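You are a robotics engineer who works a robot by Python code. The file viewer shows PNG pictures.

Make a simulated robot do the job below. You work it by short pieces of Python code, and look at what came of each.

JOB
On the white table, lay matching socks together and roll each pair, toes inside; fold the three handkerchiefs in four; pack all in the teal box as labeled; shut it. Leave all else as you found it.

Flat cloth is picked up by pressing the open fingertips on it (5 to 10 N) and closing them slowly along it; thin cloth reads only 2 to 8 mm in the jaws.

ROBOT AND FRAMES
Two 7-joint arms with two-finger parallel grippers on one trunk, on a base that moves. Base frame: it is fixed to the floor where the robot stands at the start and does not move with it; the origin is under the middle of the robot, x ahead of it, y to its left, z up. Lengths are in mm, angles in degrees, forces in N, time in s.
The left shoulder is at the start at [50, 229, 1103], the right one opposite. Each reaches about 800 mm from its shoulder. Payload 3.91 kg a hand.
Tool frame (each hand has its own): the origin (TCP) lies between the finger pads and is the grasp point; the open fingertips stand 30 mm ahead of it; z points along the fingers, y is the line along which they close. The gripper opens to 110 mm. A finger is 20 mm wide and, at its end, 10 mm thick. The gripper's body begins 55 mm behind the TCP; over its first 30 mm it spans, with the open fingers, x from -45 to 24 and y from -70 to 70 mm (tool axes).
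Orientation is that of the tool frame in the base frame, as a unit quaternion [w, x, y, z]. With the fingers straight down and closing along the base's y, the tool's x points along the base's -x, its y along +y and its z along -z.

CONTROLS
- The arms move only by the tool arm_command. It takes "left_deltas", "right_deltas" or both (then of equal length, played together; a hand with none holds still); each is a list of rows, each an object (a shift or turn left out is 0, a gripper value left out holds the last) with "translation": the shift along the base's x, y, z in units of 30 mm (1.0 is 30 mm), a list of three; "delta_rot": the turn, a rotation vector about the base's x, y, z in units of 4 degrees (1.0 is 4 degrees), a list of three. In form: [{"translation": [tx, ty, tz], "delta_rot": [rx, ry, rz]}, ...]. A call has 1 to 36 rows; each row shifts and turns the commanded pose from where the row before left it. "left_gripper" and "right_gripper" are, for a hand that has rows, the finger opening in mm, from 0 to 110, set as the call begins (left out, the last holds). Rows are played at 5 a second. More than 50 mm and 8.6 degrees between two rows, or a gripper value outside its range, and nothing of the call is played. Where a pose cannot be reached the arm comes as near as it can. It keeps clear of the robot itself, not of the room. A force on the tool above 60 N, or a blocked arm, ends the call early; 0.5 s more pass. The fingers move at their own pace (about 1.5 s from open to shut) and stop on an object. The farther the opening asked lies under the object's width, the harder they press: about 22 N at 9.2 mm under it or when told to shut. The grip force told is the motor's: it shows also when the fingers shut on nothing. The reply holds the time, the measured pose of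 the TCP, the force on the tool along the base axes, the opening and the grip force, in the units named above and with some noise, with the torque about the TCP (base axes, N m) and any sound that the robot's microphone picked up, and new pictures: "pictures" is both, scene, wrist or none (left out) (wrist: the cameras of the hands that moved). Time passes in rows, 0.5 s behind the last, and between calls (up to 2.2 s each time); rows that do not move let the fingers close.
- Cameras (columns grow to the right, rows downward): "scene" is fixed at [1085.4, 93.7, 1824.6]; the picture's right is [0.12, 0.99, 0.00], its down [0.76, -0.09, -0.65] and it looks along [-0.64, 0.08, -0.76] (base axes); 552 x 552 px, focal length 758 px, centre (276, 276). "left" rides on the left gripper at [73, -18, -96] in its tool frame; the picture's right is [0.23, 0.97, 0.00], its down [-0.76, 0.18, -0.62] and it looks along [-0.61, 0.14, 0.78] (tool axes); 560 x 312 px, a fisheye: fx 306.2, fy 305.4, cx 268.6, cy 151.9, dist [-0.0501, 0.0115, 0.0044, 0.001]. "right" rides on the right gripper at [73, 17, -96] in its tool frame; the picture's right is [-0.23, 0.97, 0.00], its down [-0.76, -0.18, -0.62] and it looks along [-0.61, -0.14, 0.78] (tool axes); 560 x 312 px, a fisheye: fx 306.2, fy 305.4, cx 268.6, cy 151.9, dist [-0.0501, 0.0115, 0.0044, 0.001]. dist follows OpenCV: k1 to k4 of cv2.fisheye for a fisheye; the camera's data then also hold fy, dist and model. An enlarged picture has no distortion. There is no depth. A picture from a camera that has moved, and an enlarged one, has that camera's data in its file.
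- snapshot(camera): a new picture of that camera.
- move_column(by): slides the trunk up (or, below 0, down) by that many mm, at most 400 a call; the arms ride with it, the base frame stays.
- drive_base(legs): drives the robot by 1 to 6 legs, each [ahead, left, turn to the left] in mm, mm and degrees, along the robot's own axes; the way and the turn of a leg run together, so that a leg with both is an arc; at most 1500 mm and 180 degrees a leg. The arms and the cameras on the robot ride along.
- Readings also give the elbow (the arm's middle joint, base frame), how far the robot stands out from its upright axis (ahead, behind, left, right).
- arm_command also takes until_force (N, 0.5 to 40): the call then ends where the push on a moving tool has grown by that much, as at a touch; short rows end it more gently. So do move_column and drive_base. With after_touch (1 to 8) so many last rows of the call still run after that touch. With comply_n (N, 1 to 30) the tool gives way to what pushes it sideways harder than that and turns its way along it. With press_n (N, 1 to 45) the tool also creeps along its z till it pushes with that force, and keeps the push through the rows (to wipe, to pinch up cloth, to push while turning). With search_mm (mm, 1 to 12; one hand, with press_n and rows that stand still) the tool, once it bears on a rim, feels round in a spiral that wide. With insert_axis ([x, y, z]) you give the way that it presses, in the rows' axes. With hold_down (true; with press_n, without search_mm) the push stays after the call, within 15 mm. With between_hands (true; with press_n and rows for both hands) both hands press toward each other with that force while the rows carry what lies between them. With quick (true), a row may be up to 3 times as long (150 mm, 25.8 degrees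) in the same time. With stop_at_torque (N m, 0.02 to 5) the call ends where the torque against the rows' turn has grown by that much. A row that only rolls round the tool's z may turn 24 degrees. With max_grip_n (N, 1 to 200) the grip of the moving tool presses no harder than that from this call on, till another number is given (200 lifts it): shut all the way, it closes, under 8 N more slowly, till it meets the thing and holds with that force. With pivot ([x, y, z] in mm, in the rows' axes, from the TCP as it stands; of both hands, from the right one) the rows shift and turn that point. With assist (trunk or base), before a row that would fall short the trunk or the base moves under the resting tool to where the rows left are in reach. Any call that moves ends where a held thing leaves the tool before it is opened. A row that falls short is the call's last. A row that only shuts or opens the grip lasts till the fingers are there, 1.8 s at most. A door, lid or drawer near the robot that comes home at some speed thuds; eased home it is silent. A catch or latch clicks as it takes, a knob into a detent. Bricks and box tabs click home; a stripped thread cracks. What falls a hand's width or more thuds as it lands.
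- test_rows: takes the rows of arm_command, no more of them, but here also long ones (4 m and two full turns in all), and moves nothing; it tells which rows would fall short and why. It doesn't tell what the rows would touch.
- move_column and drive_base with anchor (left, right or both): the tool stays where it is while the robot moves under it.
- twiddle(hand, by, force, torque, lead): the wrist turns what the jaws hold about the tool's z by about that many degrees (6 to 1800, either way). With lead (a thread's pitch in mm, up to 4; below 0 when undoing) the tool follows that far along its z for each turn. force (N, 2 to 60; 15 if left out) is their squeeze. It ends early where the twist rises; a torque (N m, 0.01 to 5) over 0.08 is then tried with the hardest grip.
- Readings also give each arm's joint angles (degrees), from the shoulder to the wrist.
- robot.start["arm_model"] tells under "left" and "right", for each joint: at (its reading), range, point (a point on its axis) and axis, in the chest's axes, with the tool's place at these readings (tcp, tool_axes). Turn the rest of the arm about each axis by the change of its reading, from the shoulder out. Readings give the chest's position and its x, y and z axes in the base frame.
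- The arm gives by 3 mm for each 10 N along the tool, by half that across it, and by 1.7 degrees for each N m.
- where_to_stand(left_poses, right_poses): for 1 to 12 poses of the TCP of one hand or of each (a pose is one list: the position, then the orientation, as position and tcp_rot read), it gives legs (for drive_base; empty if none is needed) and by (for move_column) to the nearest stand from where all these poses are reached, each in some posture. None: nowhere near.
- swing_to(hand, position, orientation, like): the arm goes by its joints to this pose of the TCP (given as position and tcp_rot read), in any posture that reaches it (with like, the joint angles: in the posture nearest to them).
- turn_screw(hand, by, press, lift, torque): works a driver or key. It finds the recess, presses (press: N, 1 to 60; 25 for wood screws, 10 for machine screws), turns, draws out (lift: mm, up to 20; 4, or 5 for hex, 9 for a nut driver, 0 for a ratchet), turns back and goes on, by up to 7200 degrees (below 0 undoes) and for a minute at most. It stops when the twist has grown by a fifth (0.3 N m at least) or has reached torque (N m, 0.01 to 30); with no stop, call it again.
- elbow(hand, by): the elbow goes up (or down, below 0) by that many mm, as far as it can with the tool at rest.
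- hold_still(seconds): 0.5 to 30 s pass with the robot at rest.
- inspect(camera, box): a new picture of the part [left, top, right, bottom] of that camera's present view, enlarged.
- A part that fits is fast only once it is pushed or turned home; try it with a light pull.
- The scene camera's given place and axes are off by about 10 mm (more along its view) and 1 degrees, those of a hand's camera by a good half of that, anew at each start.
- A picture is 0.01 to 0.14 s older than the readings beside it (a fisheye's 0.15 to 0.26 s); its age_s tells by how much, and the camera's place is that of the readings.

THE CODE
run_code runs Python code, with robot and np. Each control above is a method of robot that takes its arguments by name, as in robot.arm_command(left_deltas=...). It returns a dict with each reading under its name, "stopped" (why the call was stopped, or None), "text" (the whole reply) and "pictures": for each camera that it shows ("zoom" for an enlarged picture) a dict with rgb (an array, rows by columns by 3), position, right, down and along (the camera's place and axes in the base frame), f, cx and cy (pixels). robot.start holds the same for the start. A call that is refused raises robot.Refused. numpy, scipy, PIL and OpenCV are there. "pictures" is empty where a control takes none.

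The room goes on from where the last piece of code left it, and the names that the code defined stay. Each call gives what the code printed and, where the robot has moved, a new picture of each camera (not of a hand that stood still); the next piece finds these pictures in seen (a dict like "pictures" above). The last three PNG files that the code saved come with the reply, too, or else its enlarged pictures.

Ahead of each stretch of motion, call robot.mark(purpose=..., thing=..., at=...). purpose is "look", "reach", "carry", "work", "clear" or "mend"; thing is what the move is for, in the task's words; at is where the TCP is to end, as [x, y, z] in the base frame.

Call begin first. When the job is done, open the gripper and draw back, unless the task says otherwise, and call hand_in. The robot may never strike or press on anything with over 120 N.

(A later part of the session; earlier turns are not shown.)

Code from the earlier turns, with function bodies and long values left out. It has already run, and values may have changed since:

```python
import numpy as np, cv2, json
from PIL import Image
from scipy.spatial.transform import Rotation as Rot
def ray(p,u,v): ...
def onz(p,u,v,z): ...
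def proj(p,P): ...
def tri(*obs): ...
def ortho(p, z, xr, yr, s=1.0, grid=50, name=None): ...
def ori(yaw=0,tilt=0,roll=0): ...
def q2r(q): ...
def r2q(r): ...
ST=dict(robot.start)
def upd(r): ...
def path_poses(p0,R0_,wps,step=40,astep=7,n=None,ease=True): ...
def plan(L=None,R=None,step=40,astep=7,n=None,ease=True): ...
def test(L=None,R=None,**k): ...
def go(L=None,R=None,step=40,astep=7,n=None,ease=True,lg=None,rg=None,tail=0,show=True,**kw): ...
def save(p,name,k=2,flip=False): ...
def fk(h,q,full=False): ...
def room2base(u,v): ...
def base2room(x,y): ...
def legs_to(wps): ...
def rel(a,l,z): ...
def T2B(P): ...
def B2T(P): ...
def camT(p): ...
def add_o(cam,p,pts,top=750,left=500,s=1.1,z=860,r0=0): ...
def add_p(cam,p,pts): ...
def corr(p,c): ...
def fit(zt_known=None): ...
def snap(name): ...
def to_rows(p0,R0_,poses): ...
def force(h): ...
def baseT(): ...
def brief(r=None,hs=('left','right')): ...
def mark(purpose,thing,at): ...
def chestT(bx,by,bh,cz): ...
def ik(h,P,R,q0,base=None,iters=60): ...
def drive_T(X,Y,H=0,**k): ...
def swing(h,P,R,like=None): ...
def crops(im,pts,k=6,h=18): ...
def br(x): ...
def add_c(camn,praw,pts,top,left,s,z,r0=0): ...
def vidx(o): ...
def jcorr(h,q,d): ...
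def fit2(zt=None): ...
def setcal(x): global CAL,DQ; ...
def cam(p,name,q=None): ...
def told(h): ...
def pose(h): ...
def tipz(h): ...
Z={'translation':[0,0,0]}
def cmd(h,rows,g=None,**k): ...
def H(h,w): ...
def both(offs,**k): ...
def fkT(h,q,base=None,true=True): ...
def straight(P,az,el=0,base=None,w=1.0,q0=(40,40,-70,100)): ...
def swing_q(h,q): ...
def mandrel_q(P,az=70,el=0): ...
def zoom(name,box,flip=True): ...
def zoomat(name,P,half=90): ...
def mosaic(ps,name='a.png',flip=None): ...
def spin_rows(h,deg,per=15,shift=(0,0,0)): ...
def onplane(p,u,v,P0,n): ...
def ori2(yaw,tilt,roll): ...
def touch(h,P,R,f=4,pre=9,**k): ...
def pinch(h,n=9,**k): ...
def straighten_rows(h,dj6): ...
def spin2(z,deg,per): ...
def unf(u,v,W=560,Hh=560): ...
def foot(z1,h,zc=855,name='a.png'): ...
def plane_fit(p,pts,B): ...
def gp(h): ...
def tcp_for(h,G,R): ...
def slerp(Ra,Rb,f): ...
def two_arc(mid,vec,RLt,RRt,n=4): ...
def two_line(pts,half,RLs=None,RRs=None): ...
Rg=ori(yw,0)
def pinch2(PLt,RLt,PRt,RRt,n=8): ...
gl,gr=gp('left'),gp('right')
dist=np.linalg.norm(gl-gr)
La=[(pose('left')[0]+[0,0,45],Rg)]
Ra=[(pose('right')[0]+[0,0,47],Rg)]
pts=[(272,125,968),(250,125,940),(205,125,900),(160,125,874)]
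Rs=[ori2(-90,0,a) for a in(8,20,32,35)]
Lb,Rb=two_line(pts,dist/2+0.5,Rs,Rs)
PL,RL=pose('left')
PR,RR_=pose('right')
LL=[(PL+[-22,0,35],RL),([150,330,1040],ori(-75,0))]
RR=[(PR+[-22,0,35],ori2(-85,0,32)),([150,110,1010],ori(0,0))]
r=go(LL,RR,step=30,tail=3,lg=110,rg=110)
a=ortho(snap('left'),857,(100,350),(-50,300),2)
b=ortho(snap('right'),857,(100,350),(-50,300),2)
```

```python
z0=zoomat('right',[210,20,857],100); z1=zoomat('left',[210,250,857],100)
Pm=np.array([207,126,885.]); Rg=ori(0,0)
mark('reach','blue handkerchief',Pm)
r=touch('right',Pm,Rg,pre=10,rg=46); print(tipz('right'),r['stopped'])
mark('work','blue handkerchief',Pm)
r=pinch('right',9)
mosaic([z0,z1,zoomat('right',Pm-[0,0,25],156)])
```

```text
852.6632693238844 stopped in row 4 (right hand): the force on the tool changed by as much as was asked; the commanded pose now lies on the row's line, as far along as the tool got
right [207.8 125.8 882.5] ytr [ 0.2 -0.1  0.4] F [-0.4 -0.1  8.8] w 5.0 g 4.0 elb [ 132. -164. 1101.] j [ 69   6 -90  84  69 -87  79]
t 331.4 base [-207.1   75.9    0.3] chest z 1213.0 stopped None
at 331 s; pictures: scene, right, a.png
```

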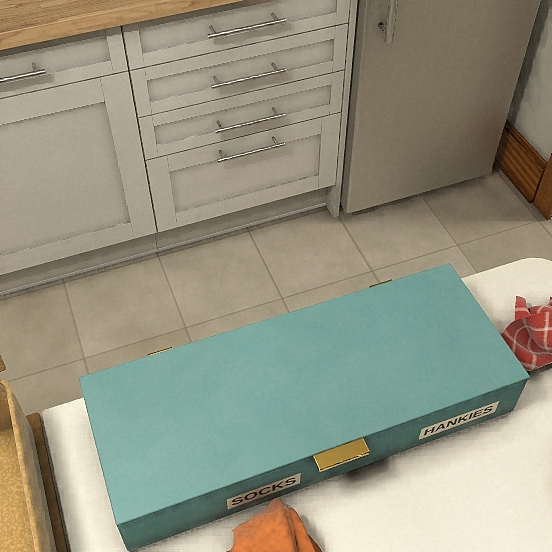

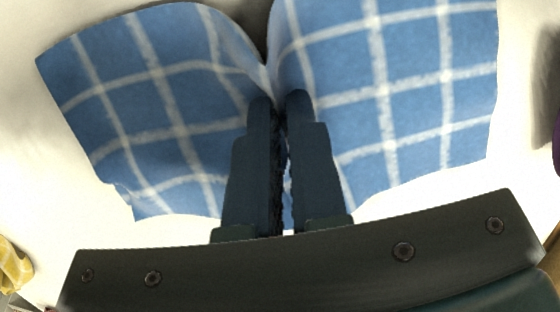

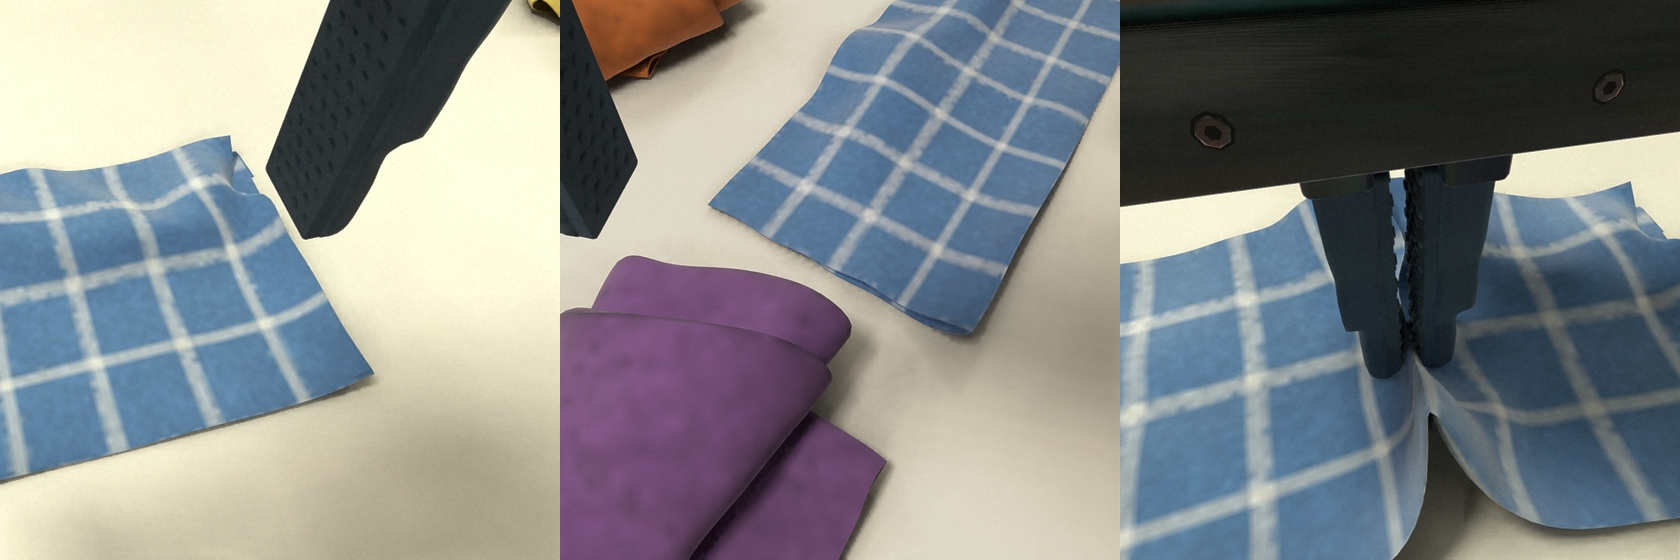

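```python
for nm,(u,v) in dict(low=(253,177),top=(231,136),fold=(373,374)).items(): print(nm,onz(z0,*unf(u,v),855).round(),onz(z0,*unf(u,v),865).round())
P0,_=pose('right'); mark('work','blue handkerchief',[207,225,1020])
r=go(None,[(P0+[0,0,50],Rg),([207,215,1018],Rg)],step=20,rg=0,tail=4)
mosaic([zoomat('right',pose('right')[0]-[0,0,70],156),zoomat('left',pose('right')[0]-[0,0,110],120)])
```

```text
low [245.  -5. 855.] [238.   0. 865.]
top [271.  -5. 855.] [264.   0. 865.]
fold [147. -10. 855.] [144.  -5. 865.]
right [ 205.9  215.2 1014.1] ytr [-0.2  0.2 -0.3] F [ 0.  -0.3  0.3] w 4.2 g 2.6 elb [ 140.  -75. 1170.] j [ 81 -11 -81  72  78 -99  81]
t 334.4 base [-207.1   75.9    0.3] chest z 1212.9 stopped None
at 335 s; pictures: scene, right, a.png
```

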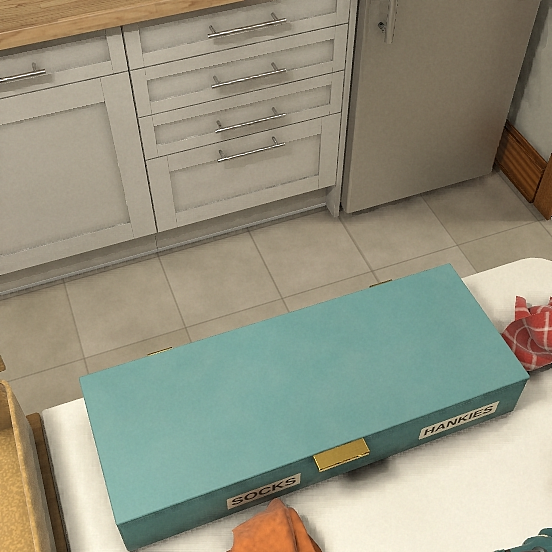

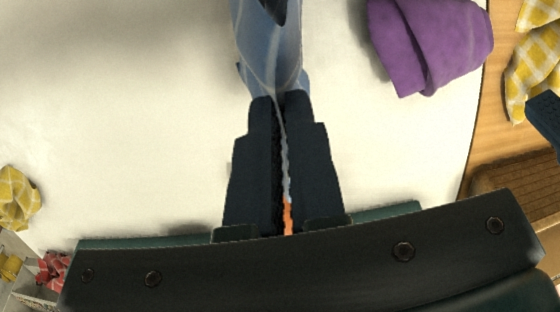

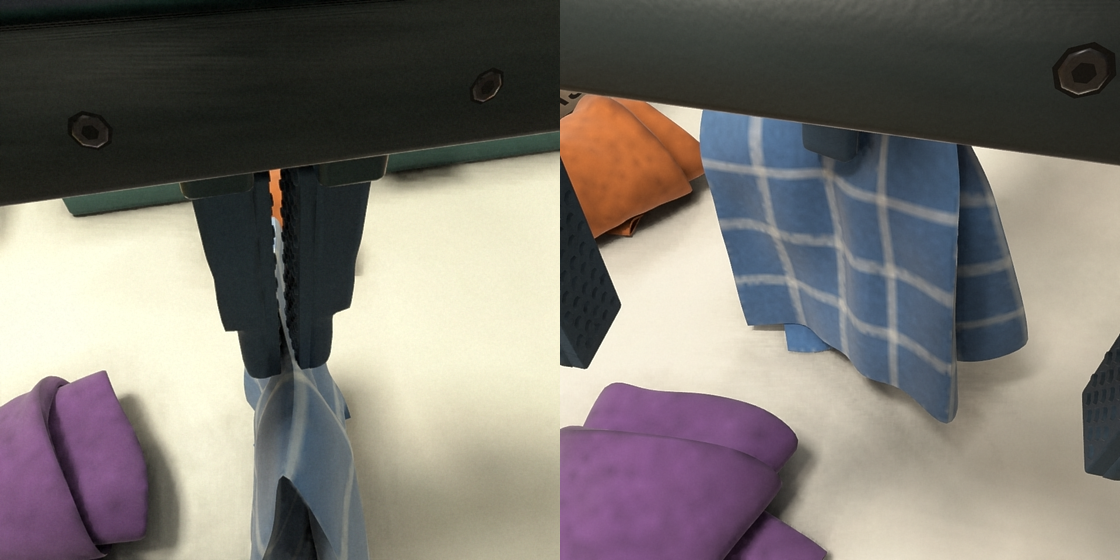

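```python
za=cam(zoom('left',[205,80,375,250]),'left'); zb=cam(zoom('right',[205,0,335,130]),'right'); mosaic([za,zb])
G=gp('right')
for dx in(-62,65):
    for dz in(0,-118): print(dx,dz,np.round(unf(*proj(za,G+[dx,0,dz]))),np.round(unf(*proj(zb,G+[dx,0,dz]))))
```

```text
-62 0 [612. 156.] [386. 637.]
-62 -118 [537. 425.] [328. 736.]
65 0 [179.  14.] [ 153. -279.]
65 -118 [224. 291.] [190.  99.]
at 335 s; pictures: a.png
```

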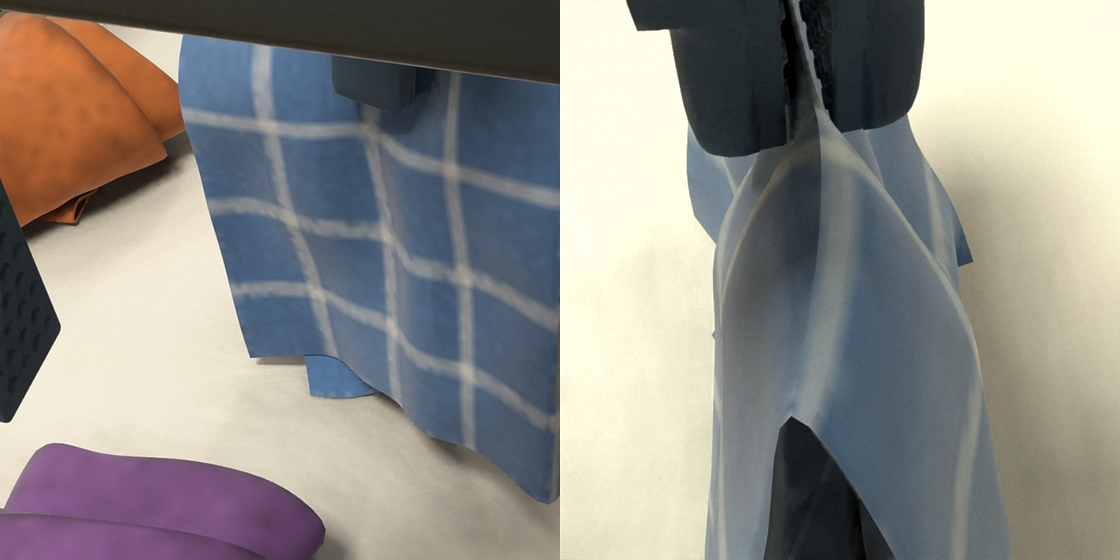

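```python
pts=[(207,208,985),(207,198,960),(207,178,930),(207,145,897),(207,110,876)]; rl=[40,45,45,45,42]
RR=[(tcp_for('right',p,ori2(0,0,a)),ori2(0,0,a)) for p,a in zip(pts,rl)]
r=test(None,RR)
mark('work','blue handkerchief',RR[-1][0])
r=go(None,RR,step=13,astep=7,tail=2)
mosaic([zoomat('right',gp('right')+[0,50,-10],156),zoomat('left',gp('right')+[0,70,-10],110)])
```

```text
12 rows: every row is in reach
right [210.   89.2 895.3] ytr [-0.4  0.6 41.6] F [ 1.8 -0.6 -0.8] w 4.2 g 3.3 elb [  55. -296. 1035.] j [ 49  30 -70 101  76 -57  57]
t 339.4 base [-207.1   75.9    0.3] chest z 1213.0 stopped None
at 339 s; pictures: scene, right, a.png
```

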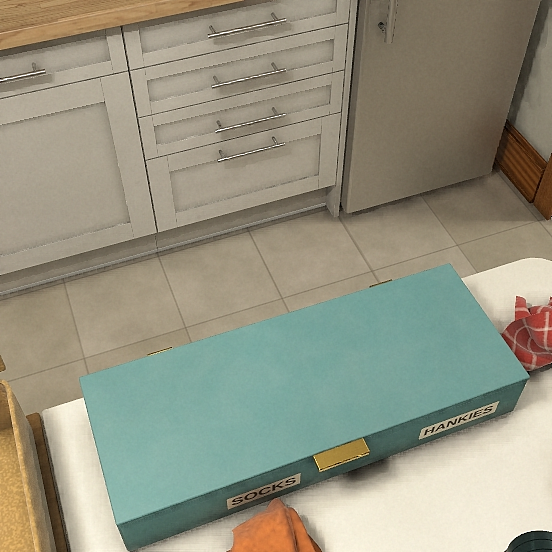

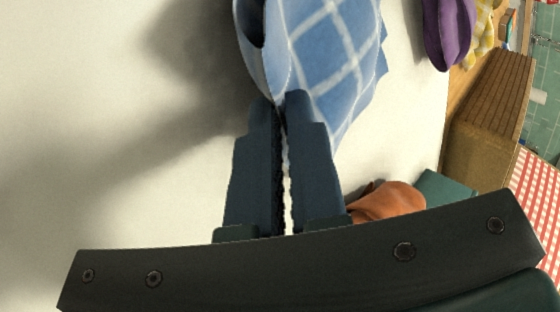

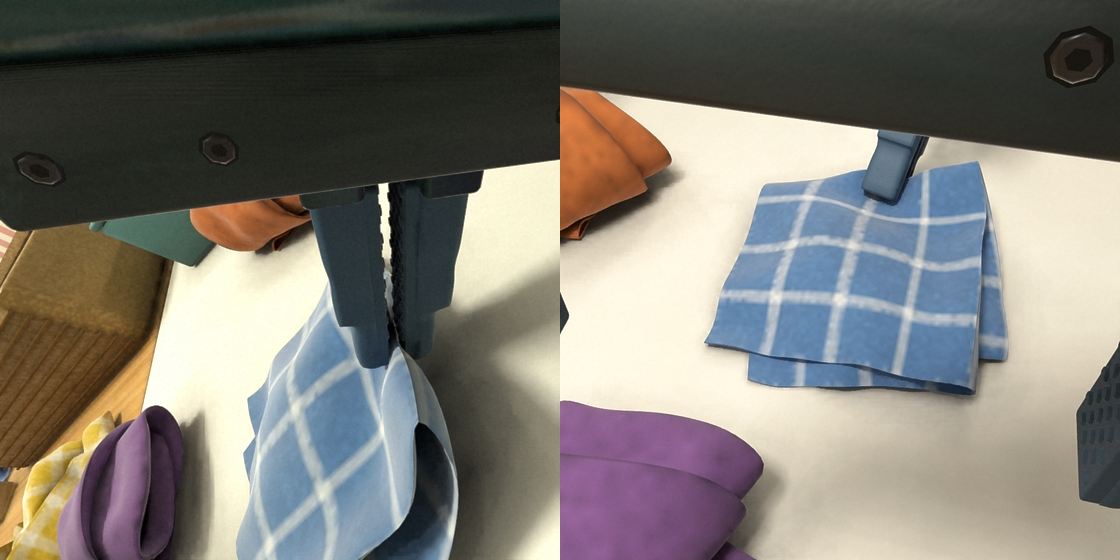

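```python
mark('clear','blue handkerchief',[130,130,1000])
r=cmd('right',[Z]*2,g=20)
PR,RR_=pose('right')
r=go(None,[(PR+[0,-25,30],RR_),([130,130,1000],ori(0,0))],step=28,tail=3,rg=90)
za=zoomat('left',[210,160,857],110); zb=zoomat('right',[210,160,857],130)
a=ortho(za,858,(100,320),(50,290),2.5,grid=20); b=ortho(zb,858,(100,320),(50,290),2.5,grid=20); Image.fromarray(np.hstack([a,b])).save('a.png'); mosaic([za,zb],'b.png')
```

```text
right [126.9 134.3 999.7] ytr [-0.2 -1.2  0.5] F [ 0.4 -0.2  0.2] w 89.5 g 0.0 elb [ 145. -163. 1141.] j [  76    5  -82  104   79 -101   97]
t 343.1 base [-207.1   75.9    0.3] chest z 1212.8 stopped None
at 343 s; pictures: scene, right, a.png, b.png
```

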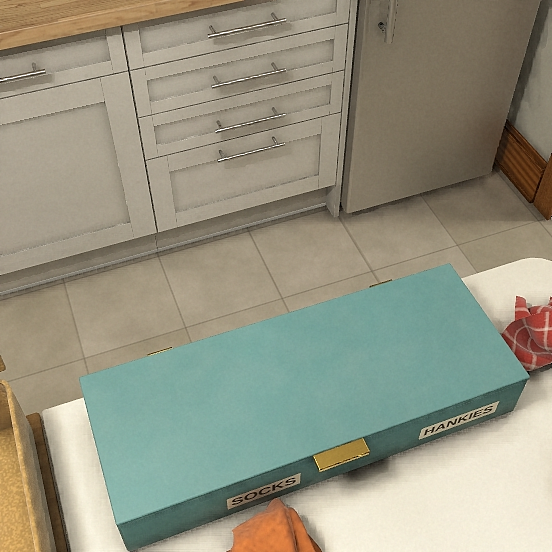

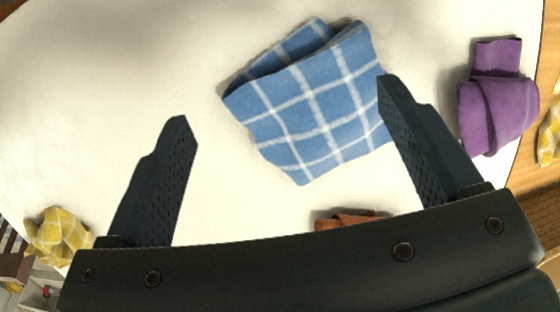

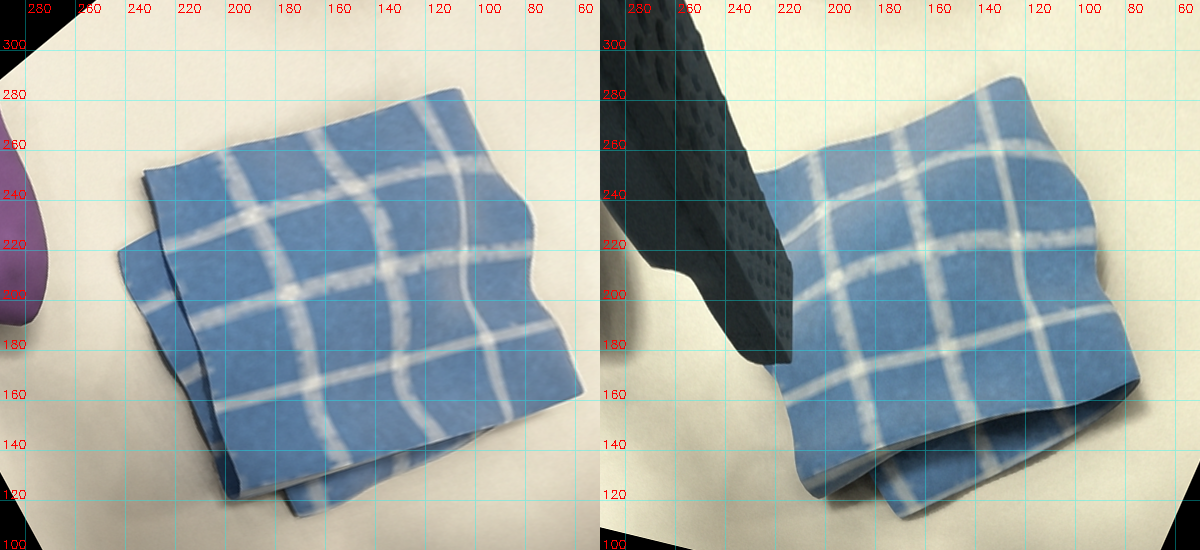

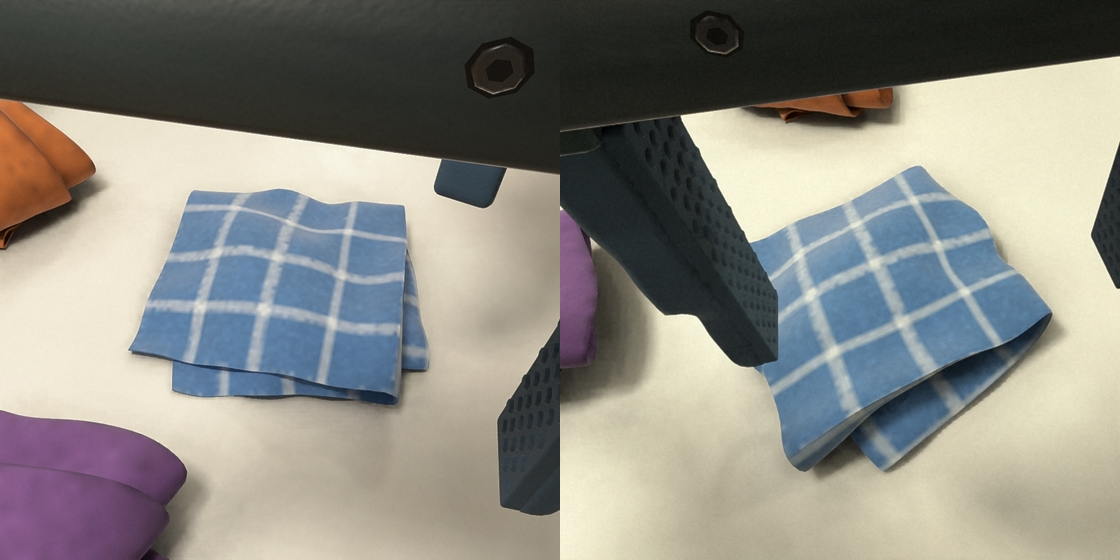

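```python
sdir=np.array([0.26,-0.966,0]); fdir=np.array([0.966,0.26,0])
Pm=np.array([251,232,884.])+36*sdir-8*fdir; Rg=ori(15,0); print(Pm)
mark('mend','blue handkerchief',Pm)
r=go(None,[(Pm+[-10,0,50],Rg),(Pm+[0,0,16],Rg)],rg=44,tail=2)
mosaic([foot(zoomat('right',Pm-[10,0,25],130),'right'),foot(zoomat('left',Pm-[10,0,25],80),'right')])
```

```text
[252.6 195.1 884. ]
right [253.2 193.6 898.2] ytr [15.2  0.5 -0.6] F [ 0.1 -0.2  0.3] w 43.5 g 0.1 elb [ 129.  -78. 1120.] j [ 72 -11 -88  59  71 -86  54]
t 344.8 base [-207.1   75.9    0.3] chest z 1212.8 stopped None
at 345 s; pictures: scene, right, a.png
```

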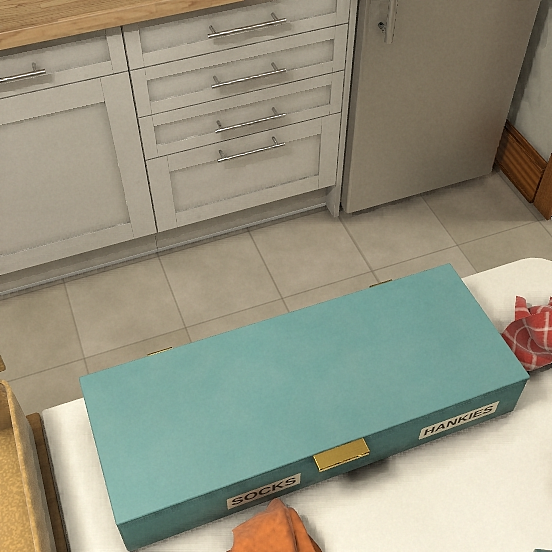

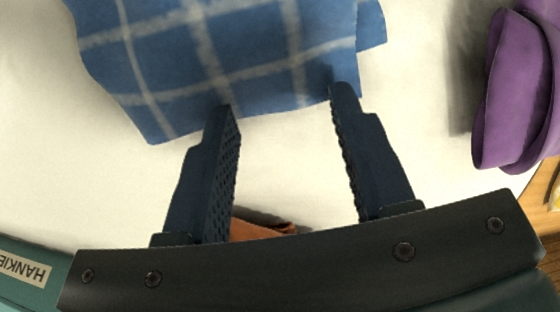

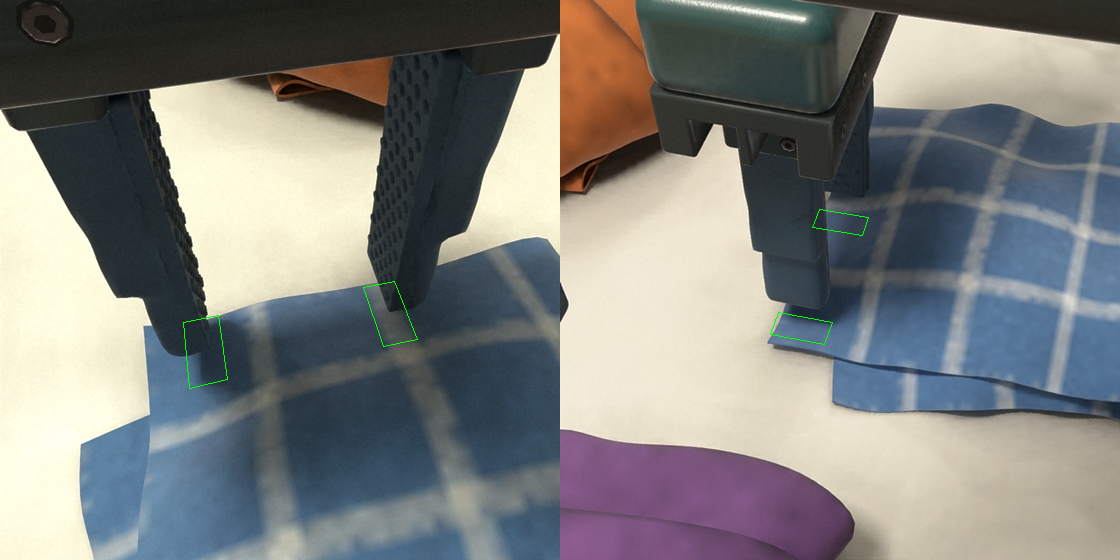

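```python
Pm2=pose('right')[0]+fdir*2; Pm2[2]=876
r=go(None,[(Pm2,Rg)],step=5,ease=False,until_force=4,show=False); print(tipz('right'))
r=pinch('right',8)
P0=pose('right')[0]
if ST['right_width']>1.5:
    r=go(None,[(P0+[3,-10,40],ori2(15,0,5)),(P0+[5,-50,110],ori2(10,0,15))],step=18,rg=0,tail=3)
mosaic([zoomat('right',pose('right')[0]-[0,0,70],156),zoomat('left',[220,150,900],130)])
```

```text
853.3941075384781
right [255.3 193.8 883. ] ytr [14.8  0.2 -0.4] F [ 0.3 -1.1  6.9] w 6.9 g 2.5 elb [ 125.  -72. 1111.] j [ 70 -12 -88  56  70 -85  53]
t 352.9 base [-207.    75.9    0.3] chest z 1212.8 stopped None
right [260.3 142.9 990.6] ytr [10.2  0.1 15.4] F [ 0.8 -0.2 -0.2] w 2.5 g 21.7 elb [ 142. -175. 1131.] j [ 74   7 -75  80  80 -87  58]
t 355.3 base [-207.1   75.9    0.3] chest z 1212.8 stopped None
at 356 s; pictures: scene, right, a.png
```

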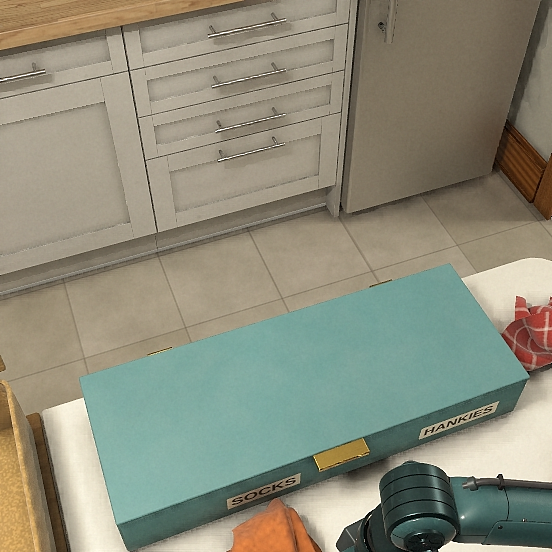

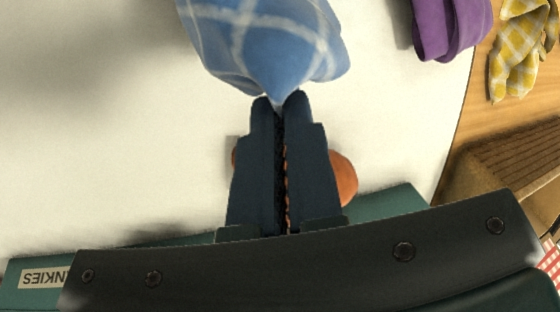

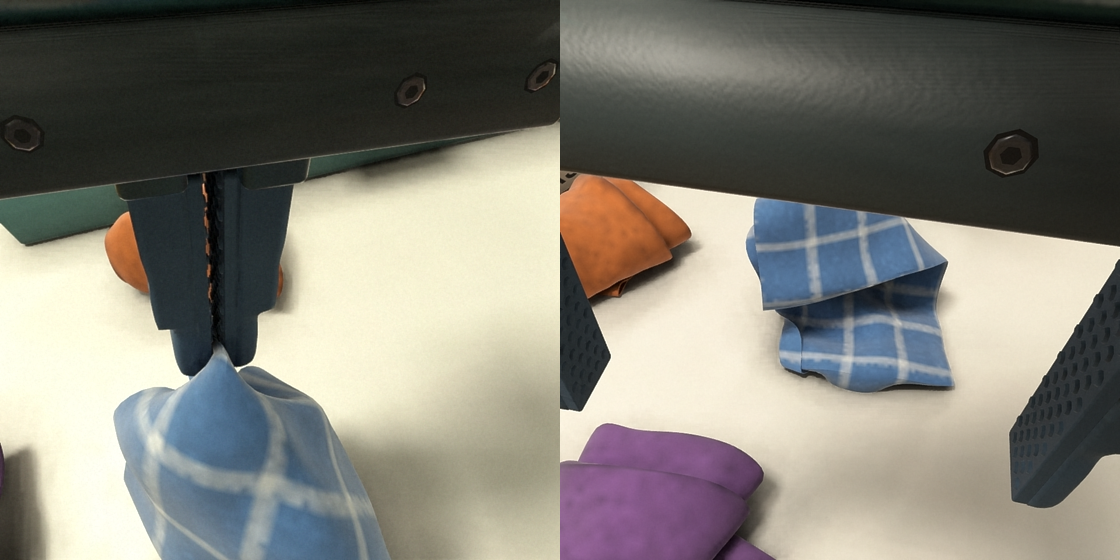

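```python
RR=[([250,90,1100],ori2(30,15,10)),([200,10,1225],ori(60,55))]
LL=[([200,330,1110],ori(-100,50))]
r=test(LL,RR)
mark('mend','blue handkerchief',[200,10,1225])
r=go(LL,RR,step=30,tail=6)
V1=zoomat('left',[205,30,1070],135); mosaic([V1])
```

```text
13 rows: every row is in reach
left [ 199.8  330.5 1111.2] ytr [-100.    50.4    0.6] F [ 0.3 -0.4 -0.5] w 109.8 g 0.1 elb [ -47.  593. 1196.] j [ 78  72 -72 101 135 -81 -74]
right [ 198.8    8.6 1228.8] ytr [60.4 55.6 -1.6] F [ 2.5 -0.7 -1.2] w 2.5 g 21.6 elb [  61. -373. 1175.] j [ 77  47 -47 129  84 -70  20]
t 359.6 base [-207.1   75.9    0.3] chest z 1213.0 stopped None
at 360 s; pictures: scene, right, left, a.png
```

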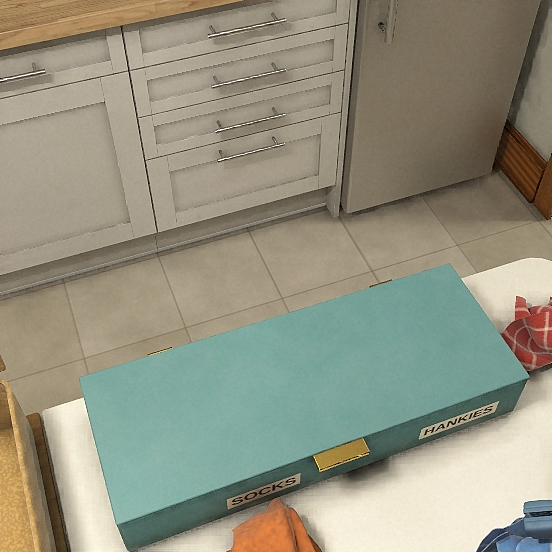

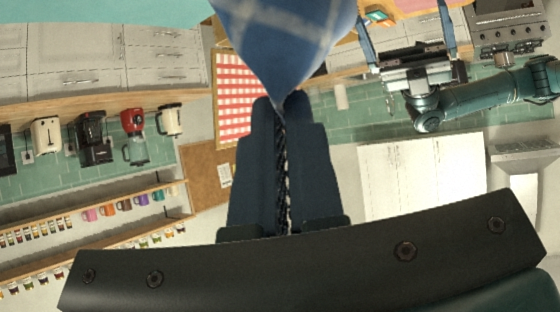

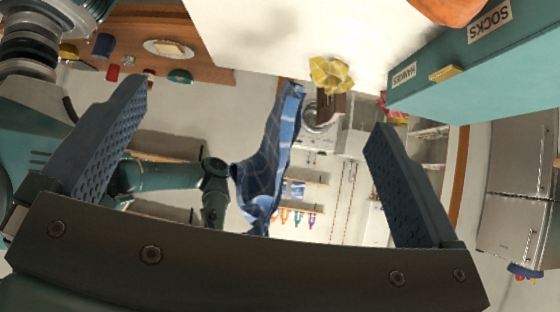

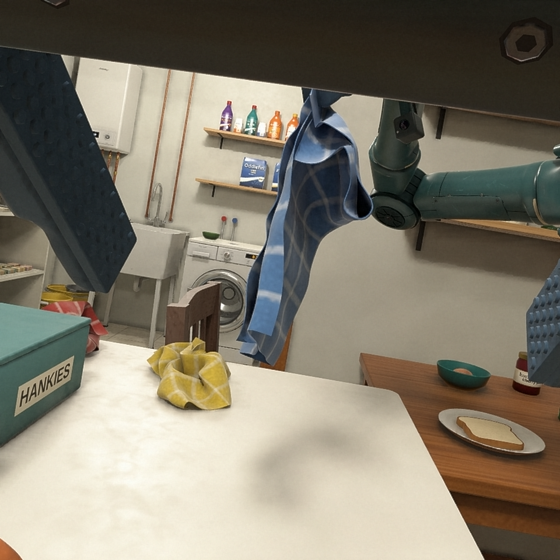

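```python
z1=cam(zoom('left',[190,70,350,230]),'left'); z2=cam(zoom('left',[215,140,315,240]),'left'); z3=cam(zoom('right',[210,0,360,150]),'right'); mosaic([z1,z2,z3])
```

```text
at 360 s; pictures: a.png
```

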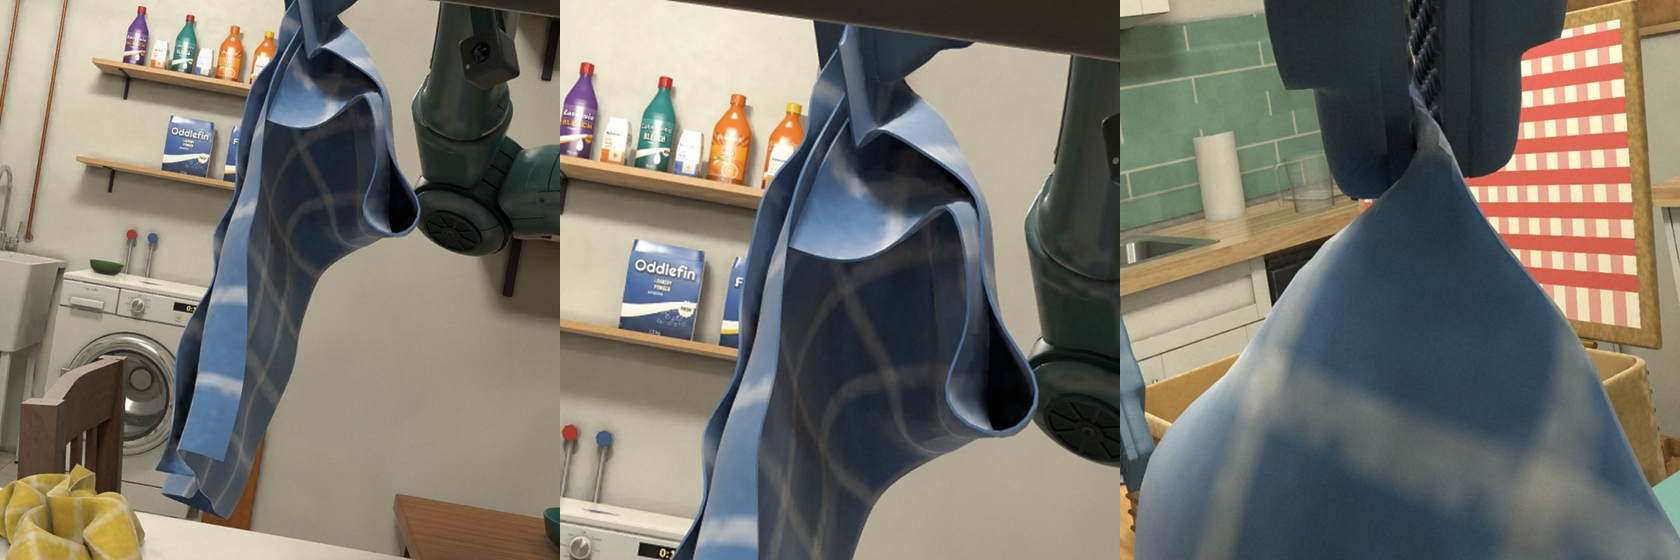

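```python
Vz=z1
RR=[([199,9,1285],ori(60,60))]; LL=[([255,175,1065],ori(-95,75))]
r=test(LL,RR)
mark('mend','blue handkerchief',[255,175,1065])
dP=-(pose('right')[0]+pose('right')[1].apply([0,0,25]))
r=go(LL,RR,step=30,tail=6,lg=60)
dP+=pose('right')[0]+pose('right')[1].apply([0,0,25]); print(dP)
V2=zoomat('left',[250,40,1060],70); mosaic([zoomat('left',[240,40,1110],150),V2])
```

```text
6 rows: every row is in reach
left [ 256.8  175.5 1064.2] ytr [-96.6  74.8   1.5] F [ 0.  -0.4 -0.4] w 60.5 g 0.0 elb [  31.  531. 1120.] j [ 62  51 -69  94 144 -57 -81]
right [ 198.8    9.3 1285.3] ytr [59.6 60.2  0.5] F [ 2.7 -0.8 -1.5] w 2.5 g 22.1 elb [  71. -366. 1195.] j [ 82  45 -43 124  90 -71  20]
t 362.5 base [-207.1   75.9    0.3] chest z 1213.0 stopped None
[ 0.   1.9 58.2]
at 363 s; pictures: scene, right, left, a.png
```

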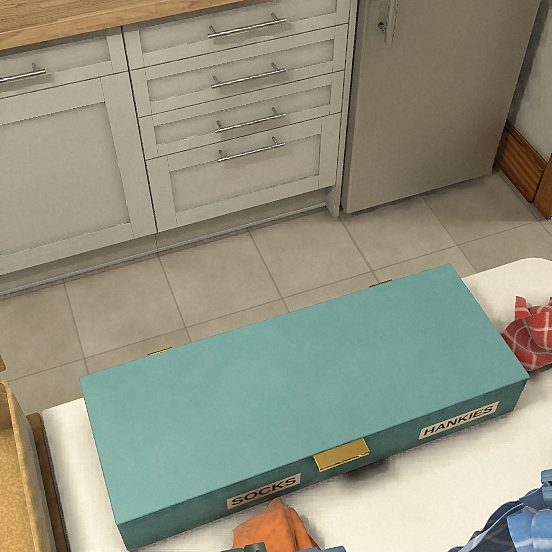

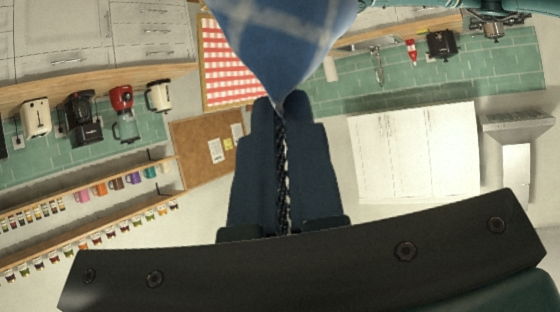

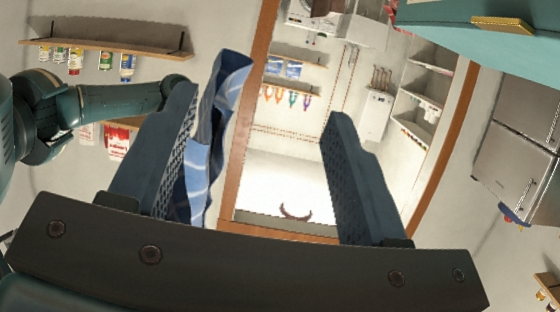

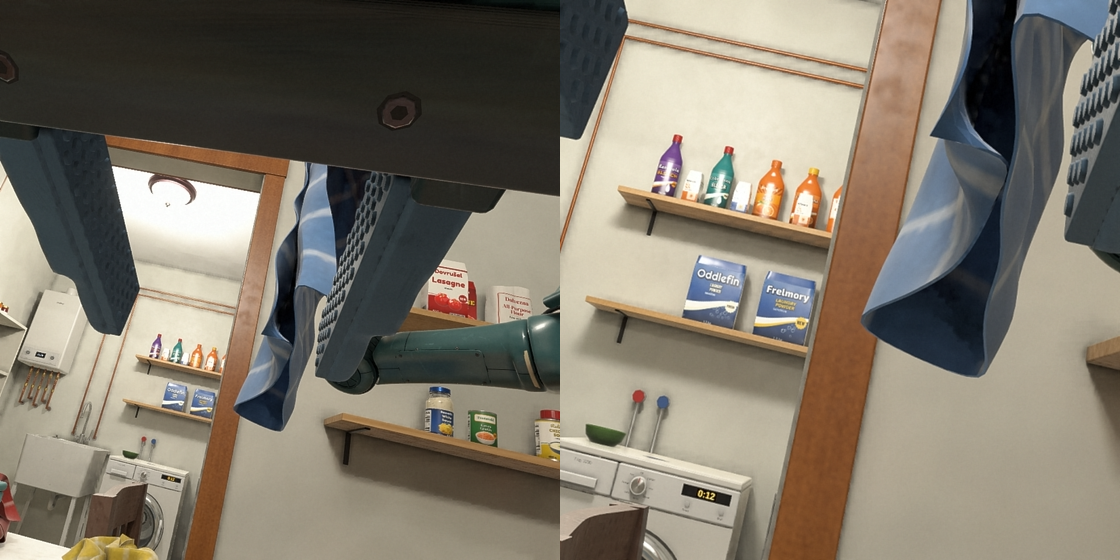

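```python
Vs=dict(Vz); Vs['position']=Vz['position']+dP
V3=zoomat('left',[222,60,1075],55); mosaic([V3])
print('A',tri((Vs,*unf(157,470)),(V2,*unf(372,135))))
print('D',tri((Vs,*unf(180,457)),(V2,*unf(458,13))))
print('spine',tri((Vs,*unf(222,516)),(V2,*unf(422,374))), tri((Vs,*unf(163,493)),(V2,*unf(302,320))))
```

```text
A (array([ 234. ,   73.9, 1081.3]), [1.5, 1.5])
D (array([ 225.1,  109.5, 1096. ]), [2.2, 2.2])
spine (array([ 205.7,   -4.5, 1045.8]), [0.2, 0.2]) (array([ 236.2,   -6.7, 1051.7]), [2.3, 2.3])
at 363 s; pictures: a.png
```

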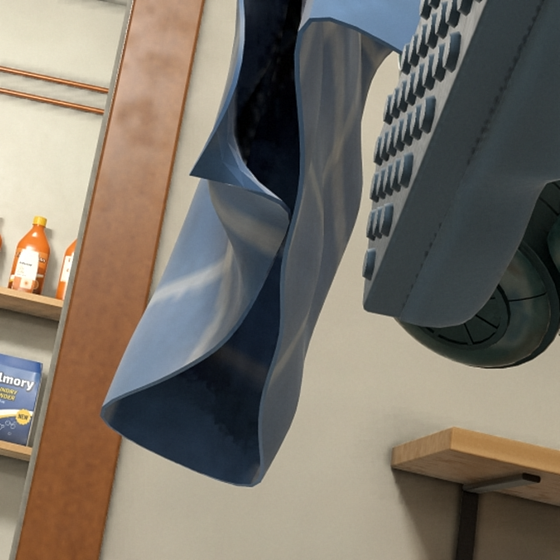

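```python
Dt,e=tri((Vs,*unf(237,462)),(V3,*unf(401,52))); Db,e2=tri((Vs,*unf(180,457)),(V3,*unf(303,20))); print(Dt,e,Db,e2)
P,R=pose('right'); tipA=P+R.apply([0,0,25]); Rz=Rot.from_euler('z',-55,degrees=True)
tipA2=np.array([165,20,tipA[2]]); R2=Rz*R; P2=tipA2-R2.apply([0,0,25])
Dt2=tipA2+Rz.apply(Dt-tipA); Db2=tipA2+Rz.apply(Db-tipA); print(Dt2,Db2,np.degrees(np.arctan2(*(Db2-Dt2)[[1,0]])))
```

```text
[ 207.6  101.8 1096.6] [4.3, 4.3] [ 225.1  108.9 1095.8] [2.2, 2.2]
[ 224.2   63.9 1096.6] [ 240.1   53.7 1095.8] -32.916902618446706
at 363 s; pictures: none, as the robot has not moved
```

```python
Rz=Rot.from_euler('z',-70,degrees=True); tipA2=np.array([175,35,tipA[2]]); R2=Rz*R; P2=tipA2-R2.apply([0,0,25])
Dt2=tipA2+Rz.apply(Dt-tipA); Db2=tipA2+Rz.apply(Db-tipA); az=np.degrees(np.arctan2(*(Db2-Dt2)[[1,0]])); print(Dt2,Db2,az)
RLg=ori(az-5,85); zt=RLg.apply([0,0,1]); PLg=Dt2+[0,0,13]-10*zt
LL=[(PLg-zt*65,RLg)]; RR=[(P2,R2)]
r=test(LL+[(PLg,RLg)],RR+[(P2,R2)])
if 'every' in r['text']:
    mark('mend','blue handkerchief',PLg)
    r=go(LL,RR,step=25,astep=5,lg=44,tail=6)
    V4=zoomat('left',Dt2,70); mosaic([snap('left'),V4]); print(unf(*proj(V4,Dt2)),unf(*proj(V4,Db2)))
```

```text
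[ 243.6   62.1 1096.6] [ 256.2   48.1 1095.8] -47.91690261844662
13 rows: every row is in reach
left [ 199.1  119.3 1115.6] ytr [-50.9  85.   -2. ] F [-1.1  0.5 -1.3] w 43.5 g 0.1 elb [  32.  548. 1231.] j [  98   55 -119  138  146   32  -63]
right [ 151.1   42.6 1281.7] ytr [-10.9  58.6   2.3] F [ 1.  -0.2 -0.7] w 2.5 g 21.6 elb [  70. -222. 1415.] j [ 131   16  -84  126   80 -108  114]
t 367.2 base [-207.1   75.9    0.3] chest z 1212.7 stopped None
(np.float64(277.40549608262535), np.float64(311.76966716612634)) (np.float64(269.90984939606915), np.float64(344.0582510365681))
at 367 s; pictures: scene, right, left, a.png
```

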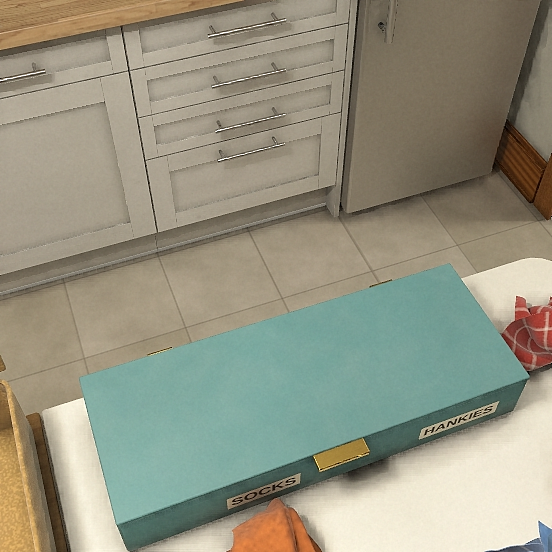

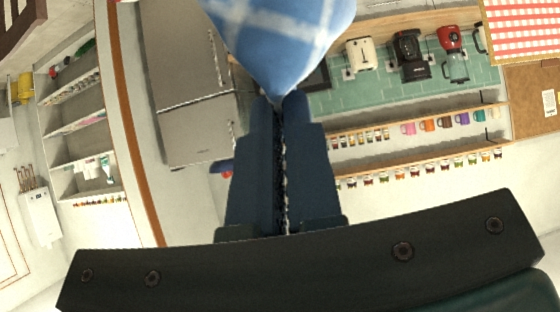

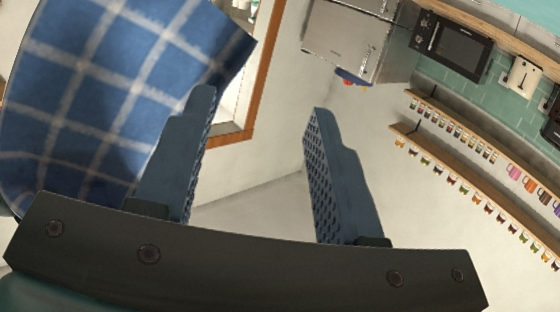

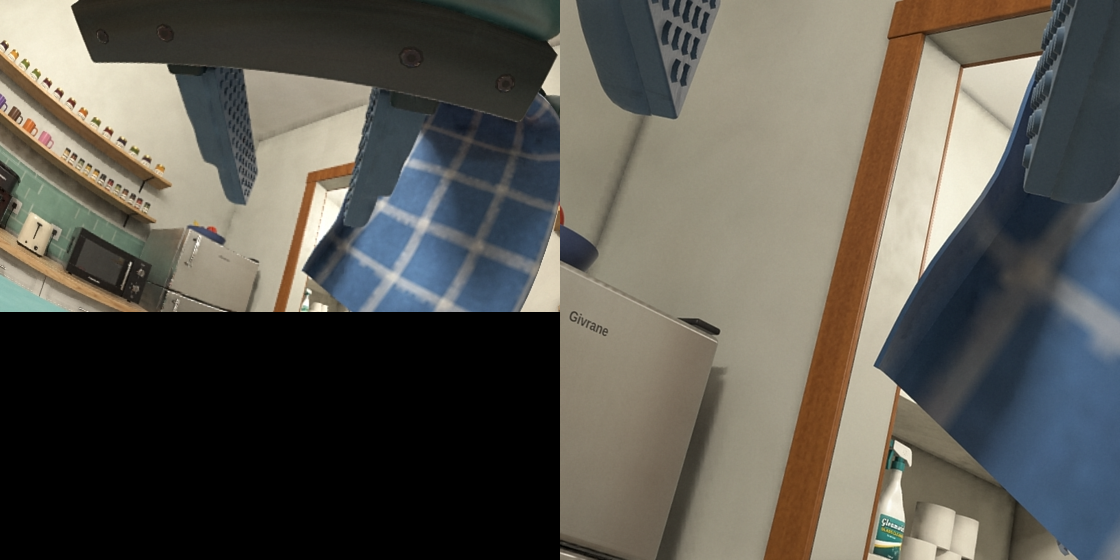

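```python
V5=cam(zoom('left',[60,0,280,220]),'left'); mosaic([V5])
```

```text
at 367 s; pictures: a.png
```

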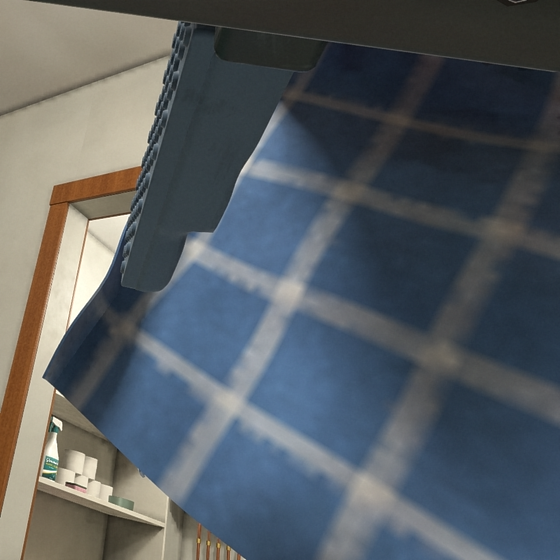

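```python
def pnp(p,pts,cell=35,flip=True):
    ij=np.array(list(pts.keys()),float)*cell; uv=np.array([unf(*v) if flip else v for v in pts.values()],float)
    K=np.array([[p['f'],0,p['cx']],[0,p['f'],p['cy']],[0,0,1]])
    n,rv,tv,er=cv2.solvePnPGeneric(np.c_[ij,0*ij[:,0]],uv,K,None,flags=cv2.SOLVEPNP_IPPE)
    M=np.array([p['right'],p['down'],p['along']]).T; out=[]
    for r_,t_,e in zip(rv,tv,er):
        R=M@cv2.Rodrigues(r_)[0]; o=M@t_.ravel()+p['position']; out.append((o,R))
        print('err',e.round(1),'origin',o.round(),'i',R[:,0].round(2),'j',R[:,1].round(2),'n',R[:,2].round(2))
    return out
np.set_printoptions(precision=2)
o=pnp(V5,{(1,1):(122,328),(2,1):(232,405),(3,1):(370,487),(1,2):(195,250),(2,2):(288,293),(3,2):(440,355),(1,3):(255,165),(2,3):(350,193),(3,3):(500,230)})
oo,dv=ray(V5,*unf(42,377)); print([ (oo+dv*t).round().tolist() for t in(180,220,260,300)])
print(tri((V5,*unf(42,377)),(snap('scene'),521,512)))
mosaic([cam(zoom('scene',[462,462,552,552]),'scene')],flip=[0])
```

```text
err [4.7] origin [ 268.   44. 1095.] i [-0.88 -0.01 -0.48] j [-0.47 -0.08  0.88] n [-0.05  1.    0.07]
err [16.5] origin [ 261.   61. 1083.] i [-0.66 -0.74 -0.14] j [-0.63  0.45  0.62] n [-0.4   0.5  -0.77]
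[[239.0, 56.0, 1090.0], [263.0, 26.0, 1099.0], [288.0, -4.0, 1108.0], [313.0, -34.0, 1116.0]]
(array([ 264.3,   -6.3, 1106.3]), [20.3, 20.3])
at 367 s; pictures: a.png
```

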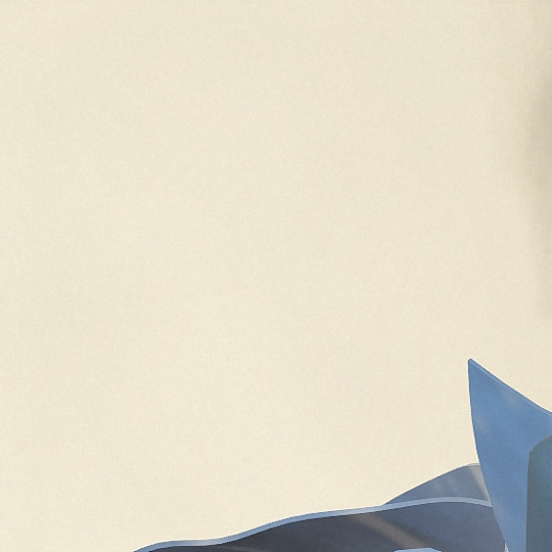

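```python
def frame(z,mx):
    z=np.array(z,float); z/=np.linalg.norm(z); x=-np.array(mx,float); x-=z*(x@z); x/=np.linalg.norm(x)
    return Rot.from_matrix(np.c_[x,np.cross(z,x),z])
jv=np.array([-0.45,-0.08,0.89]); RLg=frame([0.56,-0.80,0.15],jv); zt=RLg.apply([0,0,1]); up=-RLg.apply([1,0,0])
Dt3=np.array([245,48,1092.]); PLg=Dt3+13*up-18*zt
LL=[(PLg-zt*32,RLg)]
r=test(LL+[(PLg,RLg)])
r=go(LL,None,step=20,astep=5,lg=22,tail=5)
V6=zoomat('left',Dt3,60); mosaic([snap('left'),V6]); print(unf(*proj(V6,Dt3)))
```

```text
7 rows: every row is in reach
left [ 211.7   87.2 1096.2] ytr [-161.9   64.2  109.2] F [-1.2  0.5 -1.2] w 21.4 g 0.1 elb [  70.  511. 1190.] j [  86   45 -118  128  117   44  -70]
t 369.9 base [-207.1   75.9    0.3] chest z 1215.6 stopped None
(np.float64(274.7986945880582), np.float64(252.80700236430135))
at 370 s; pictures: scene, left, a.png
```

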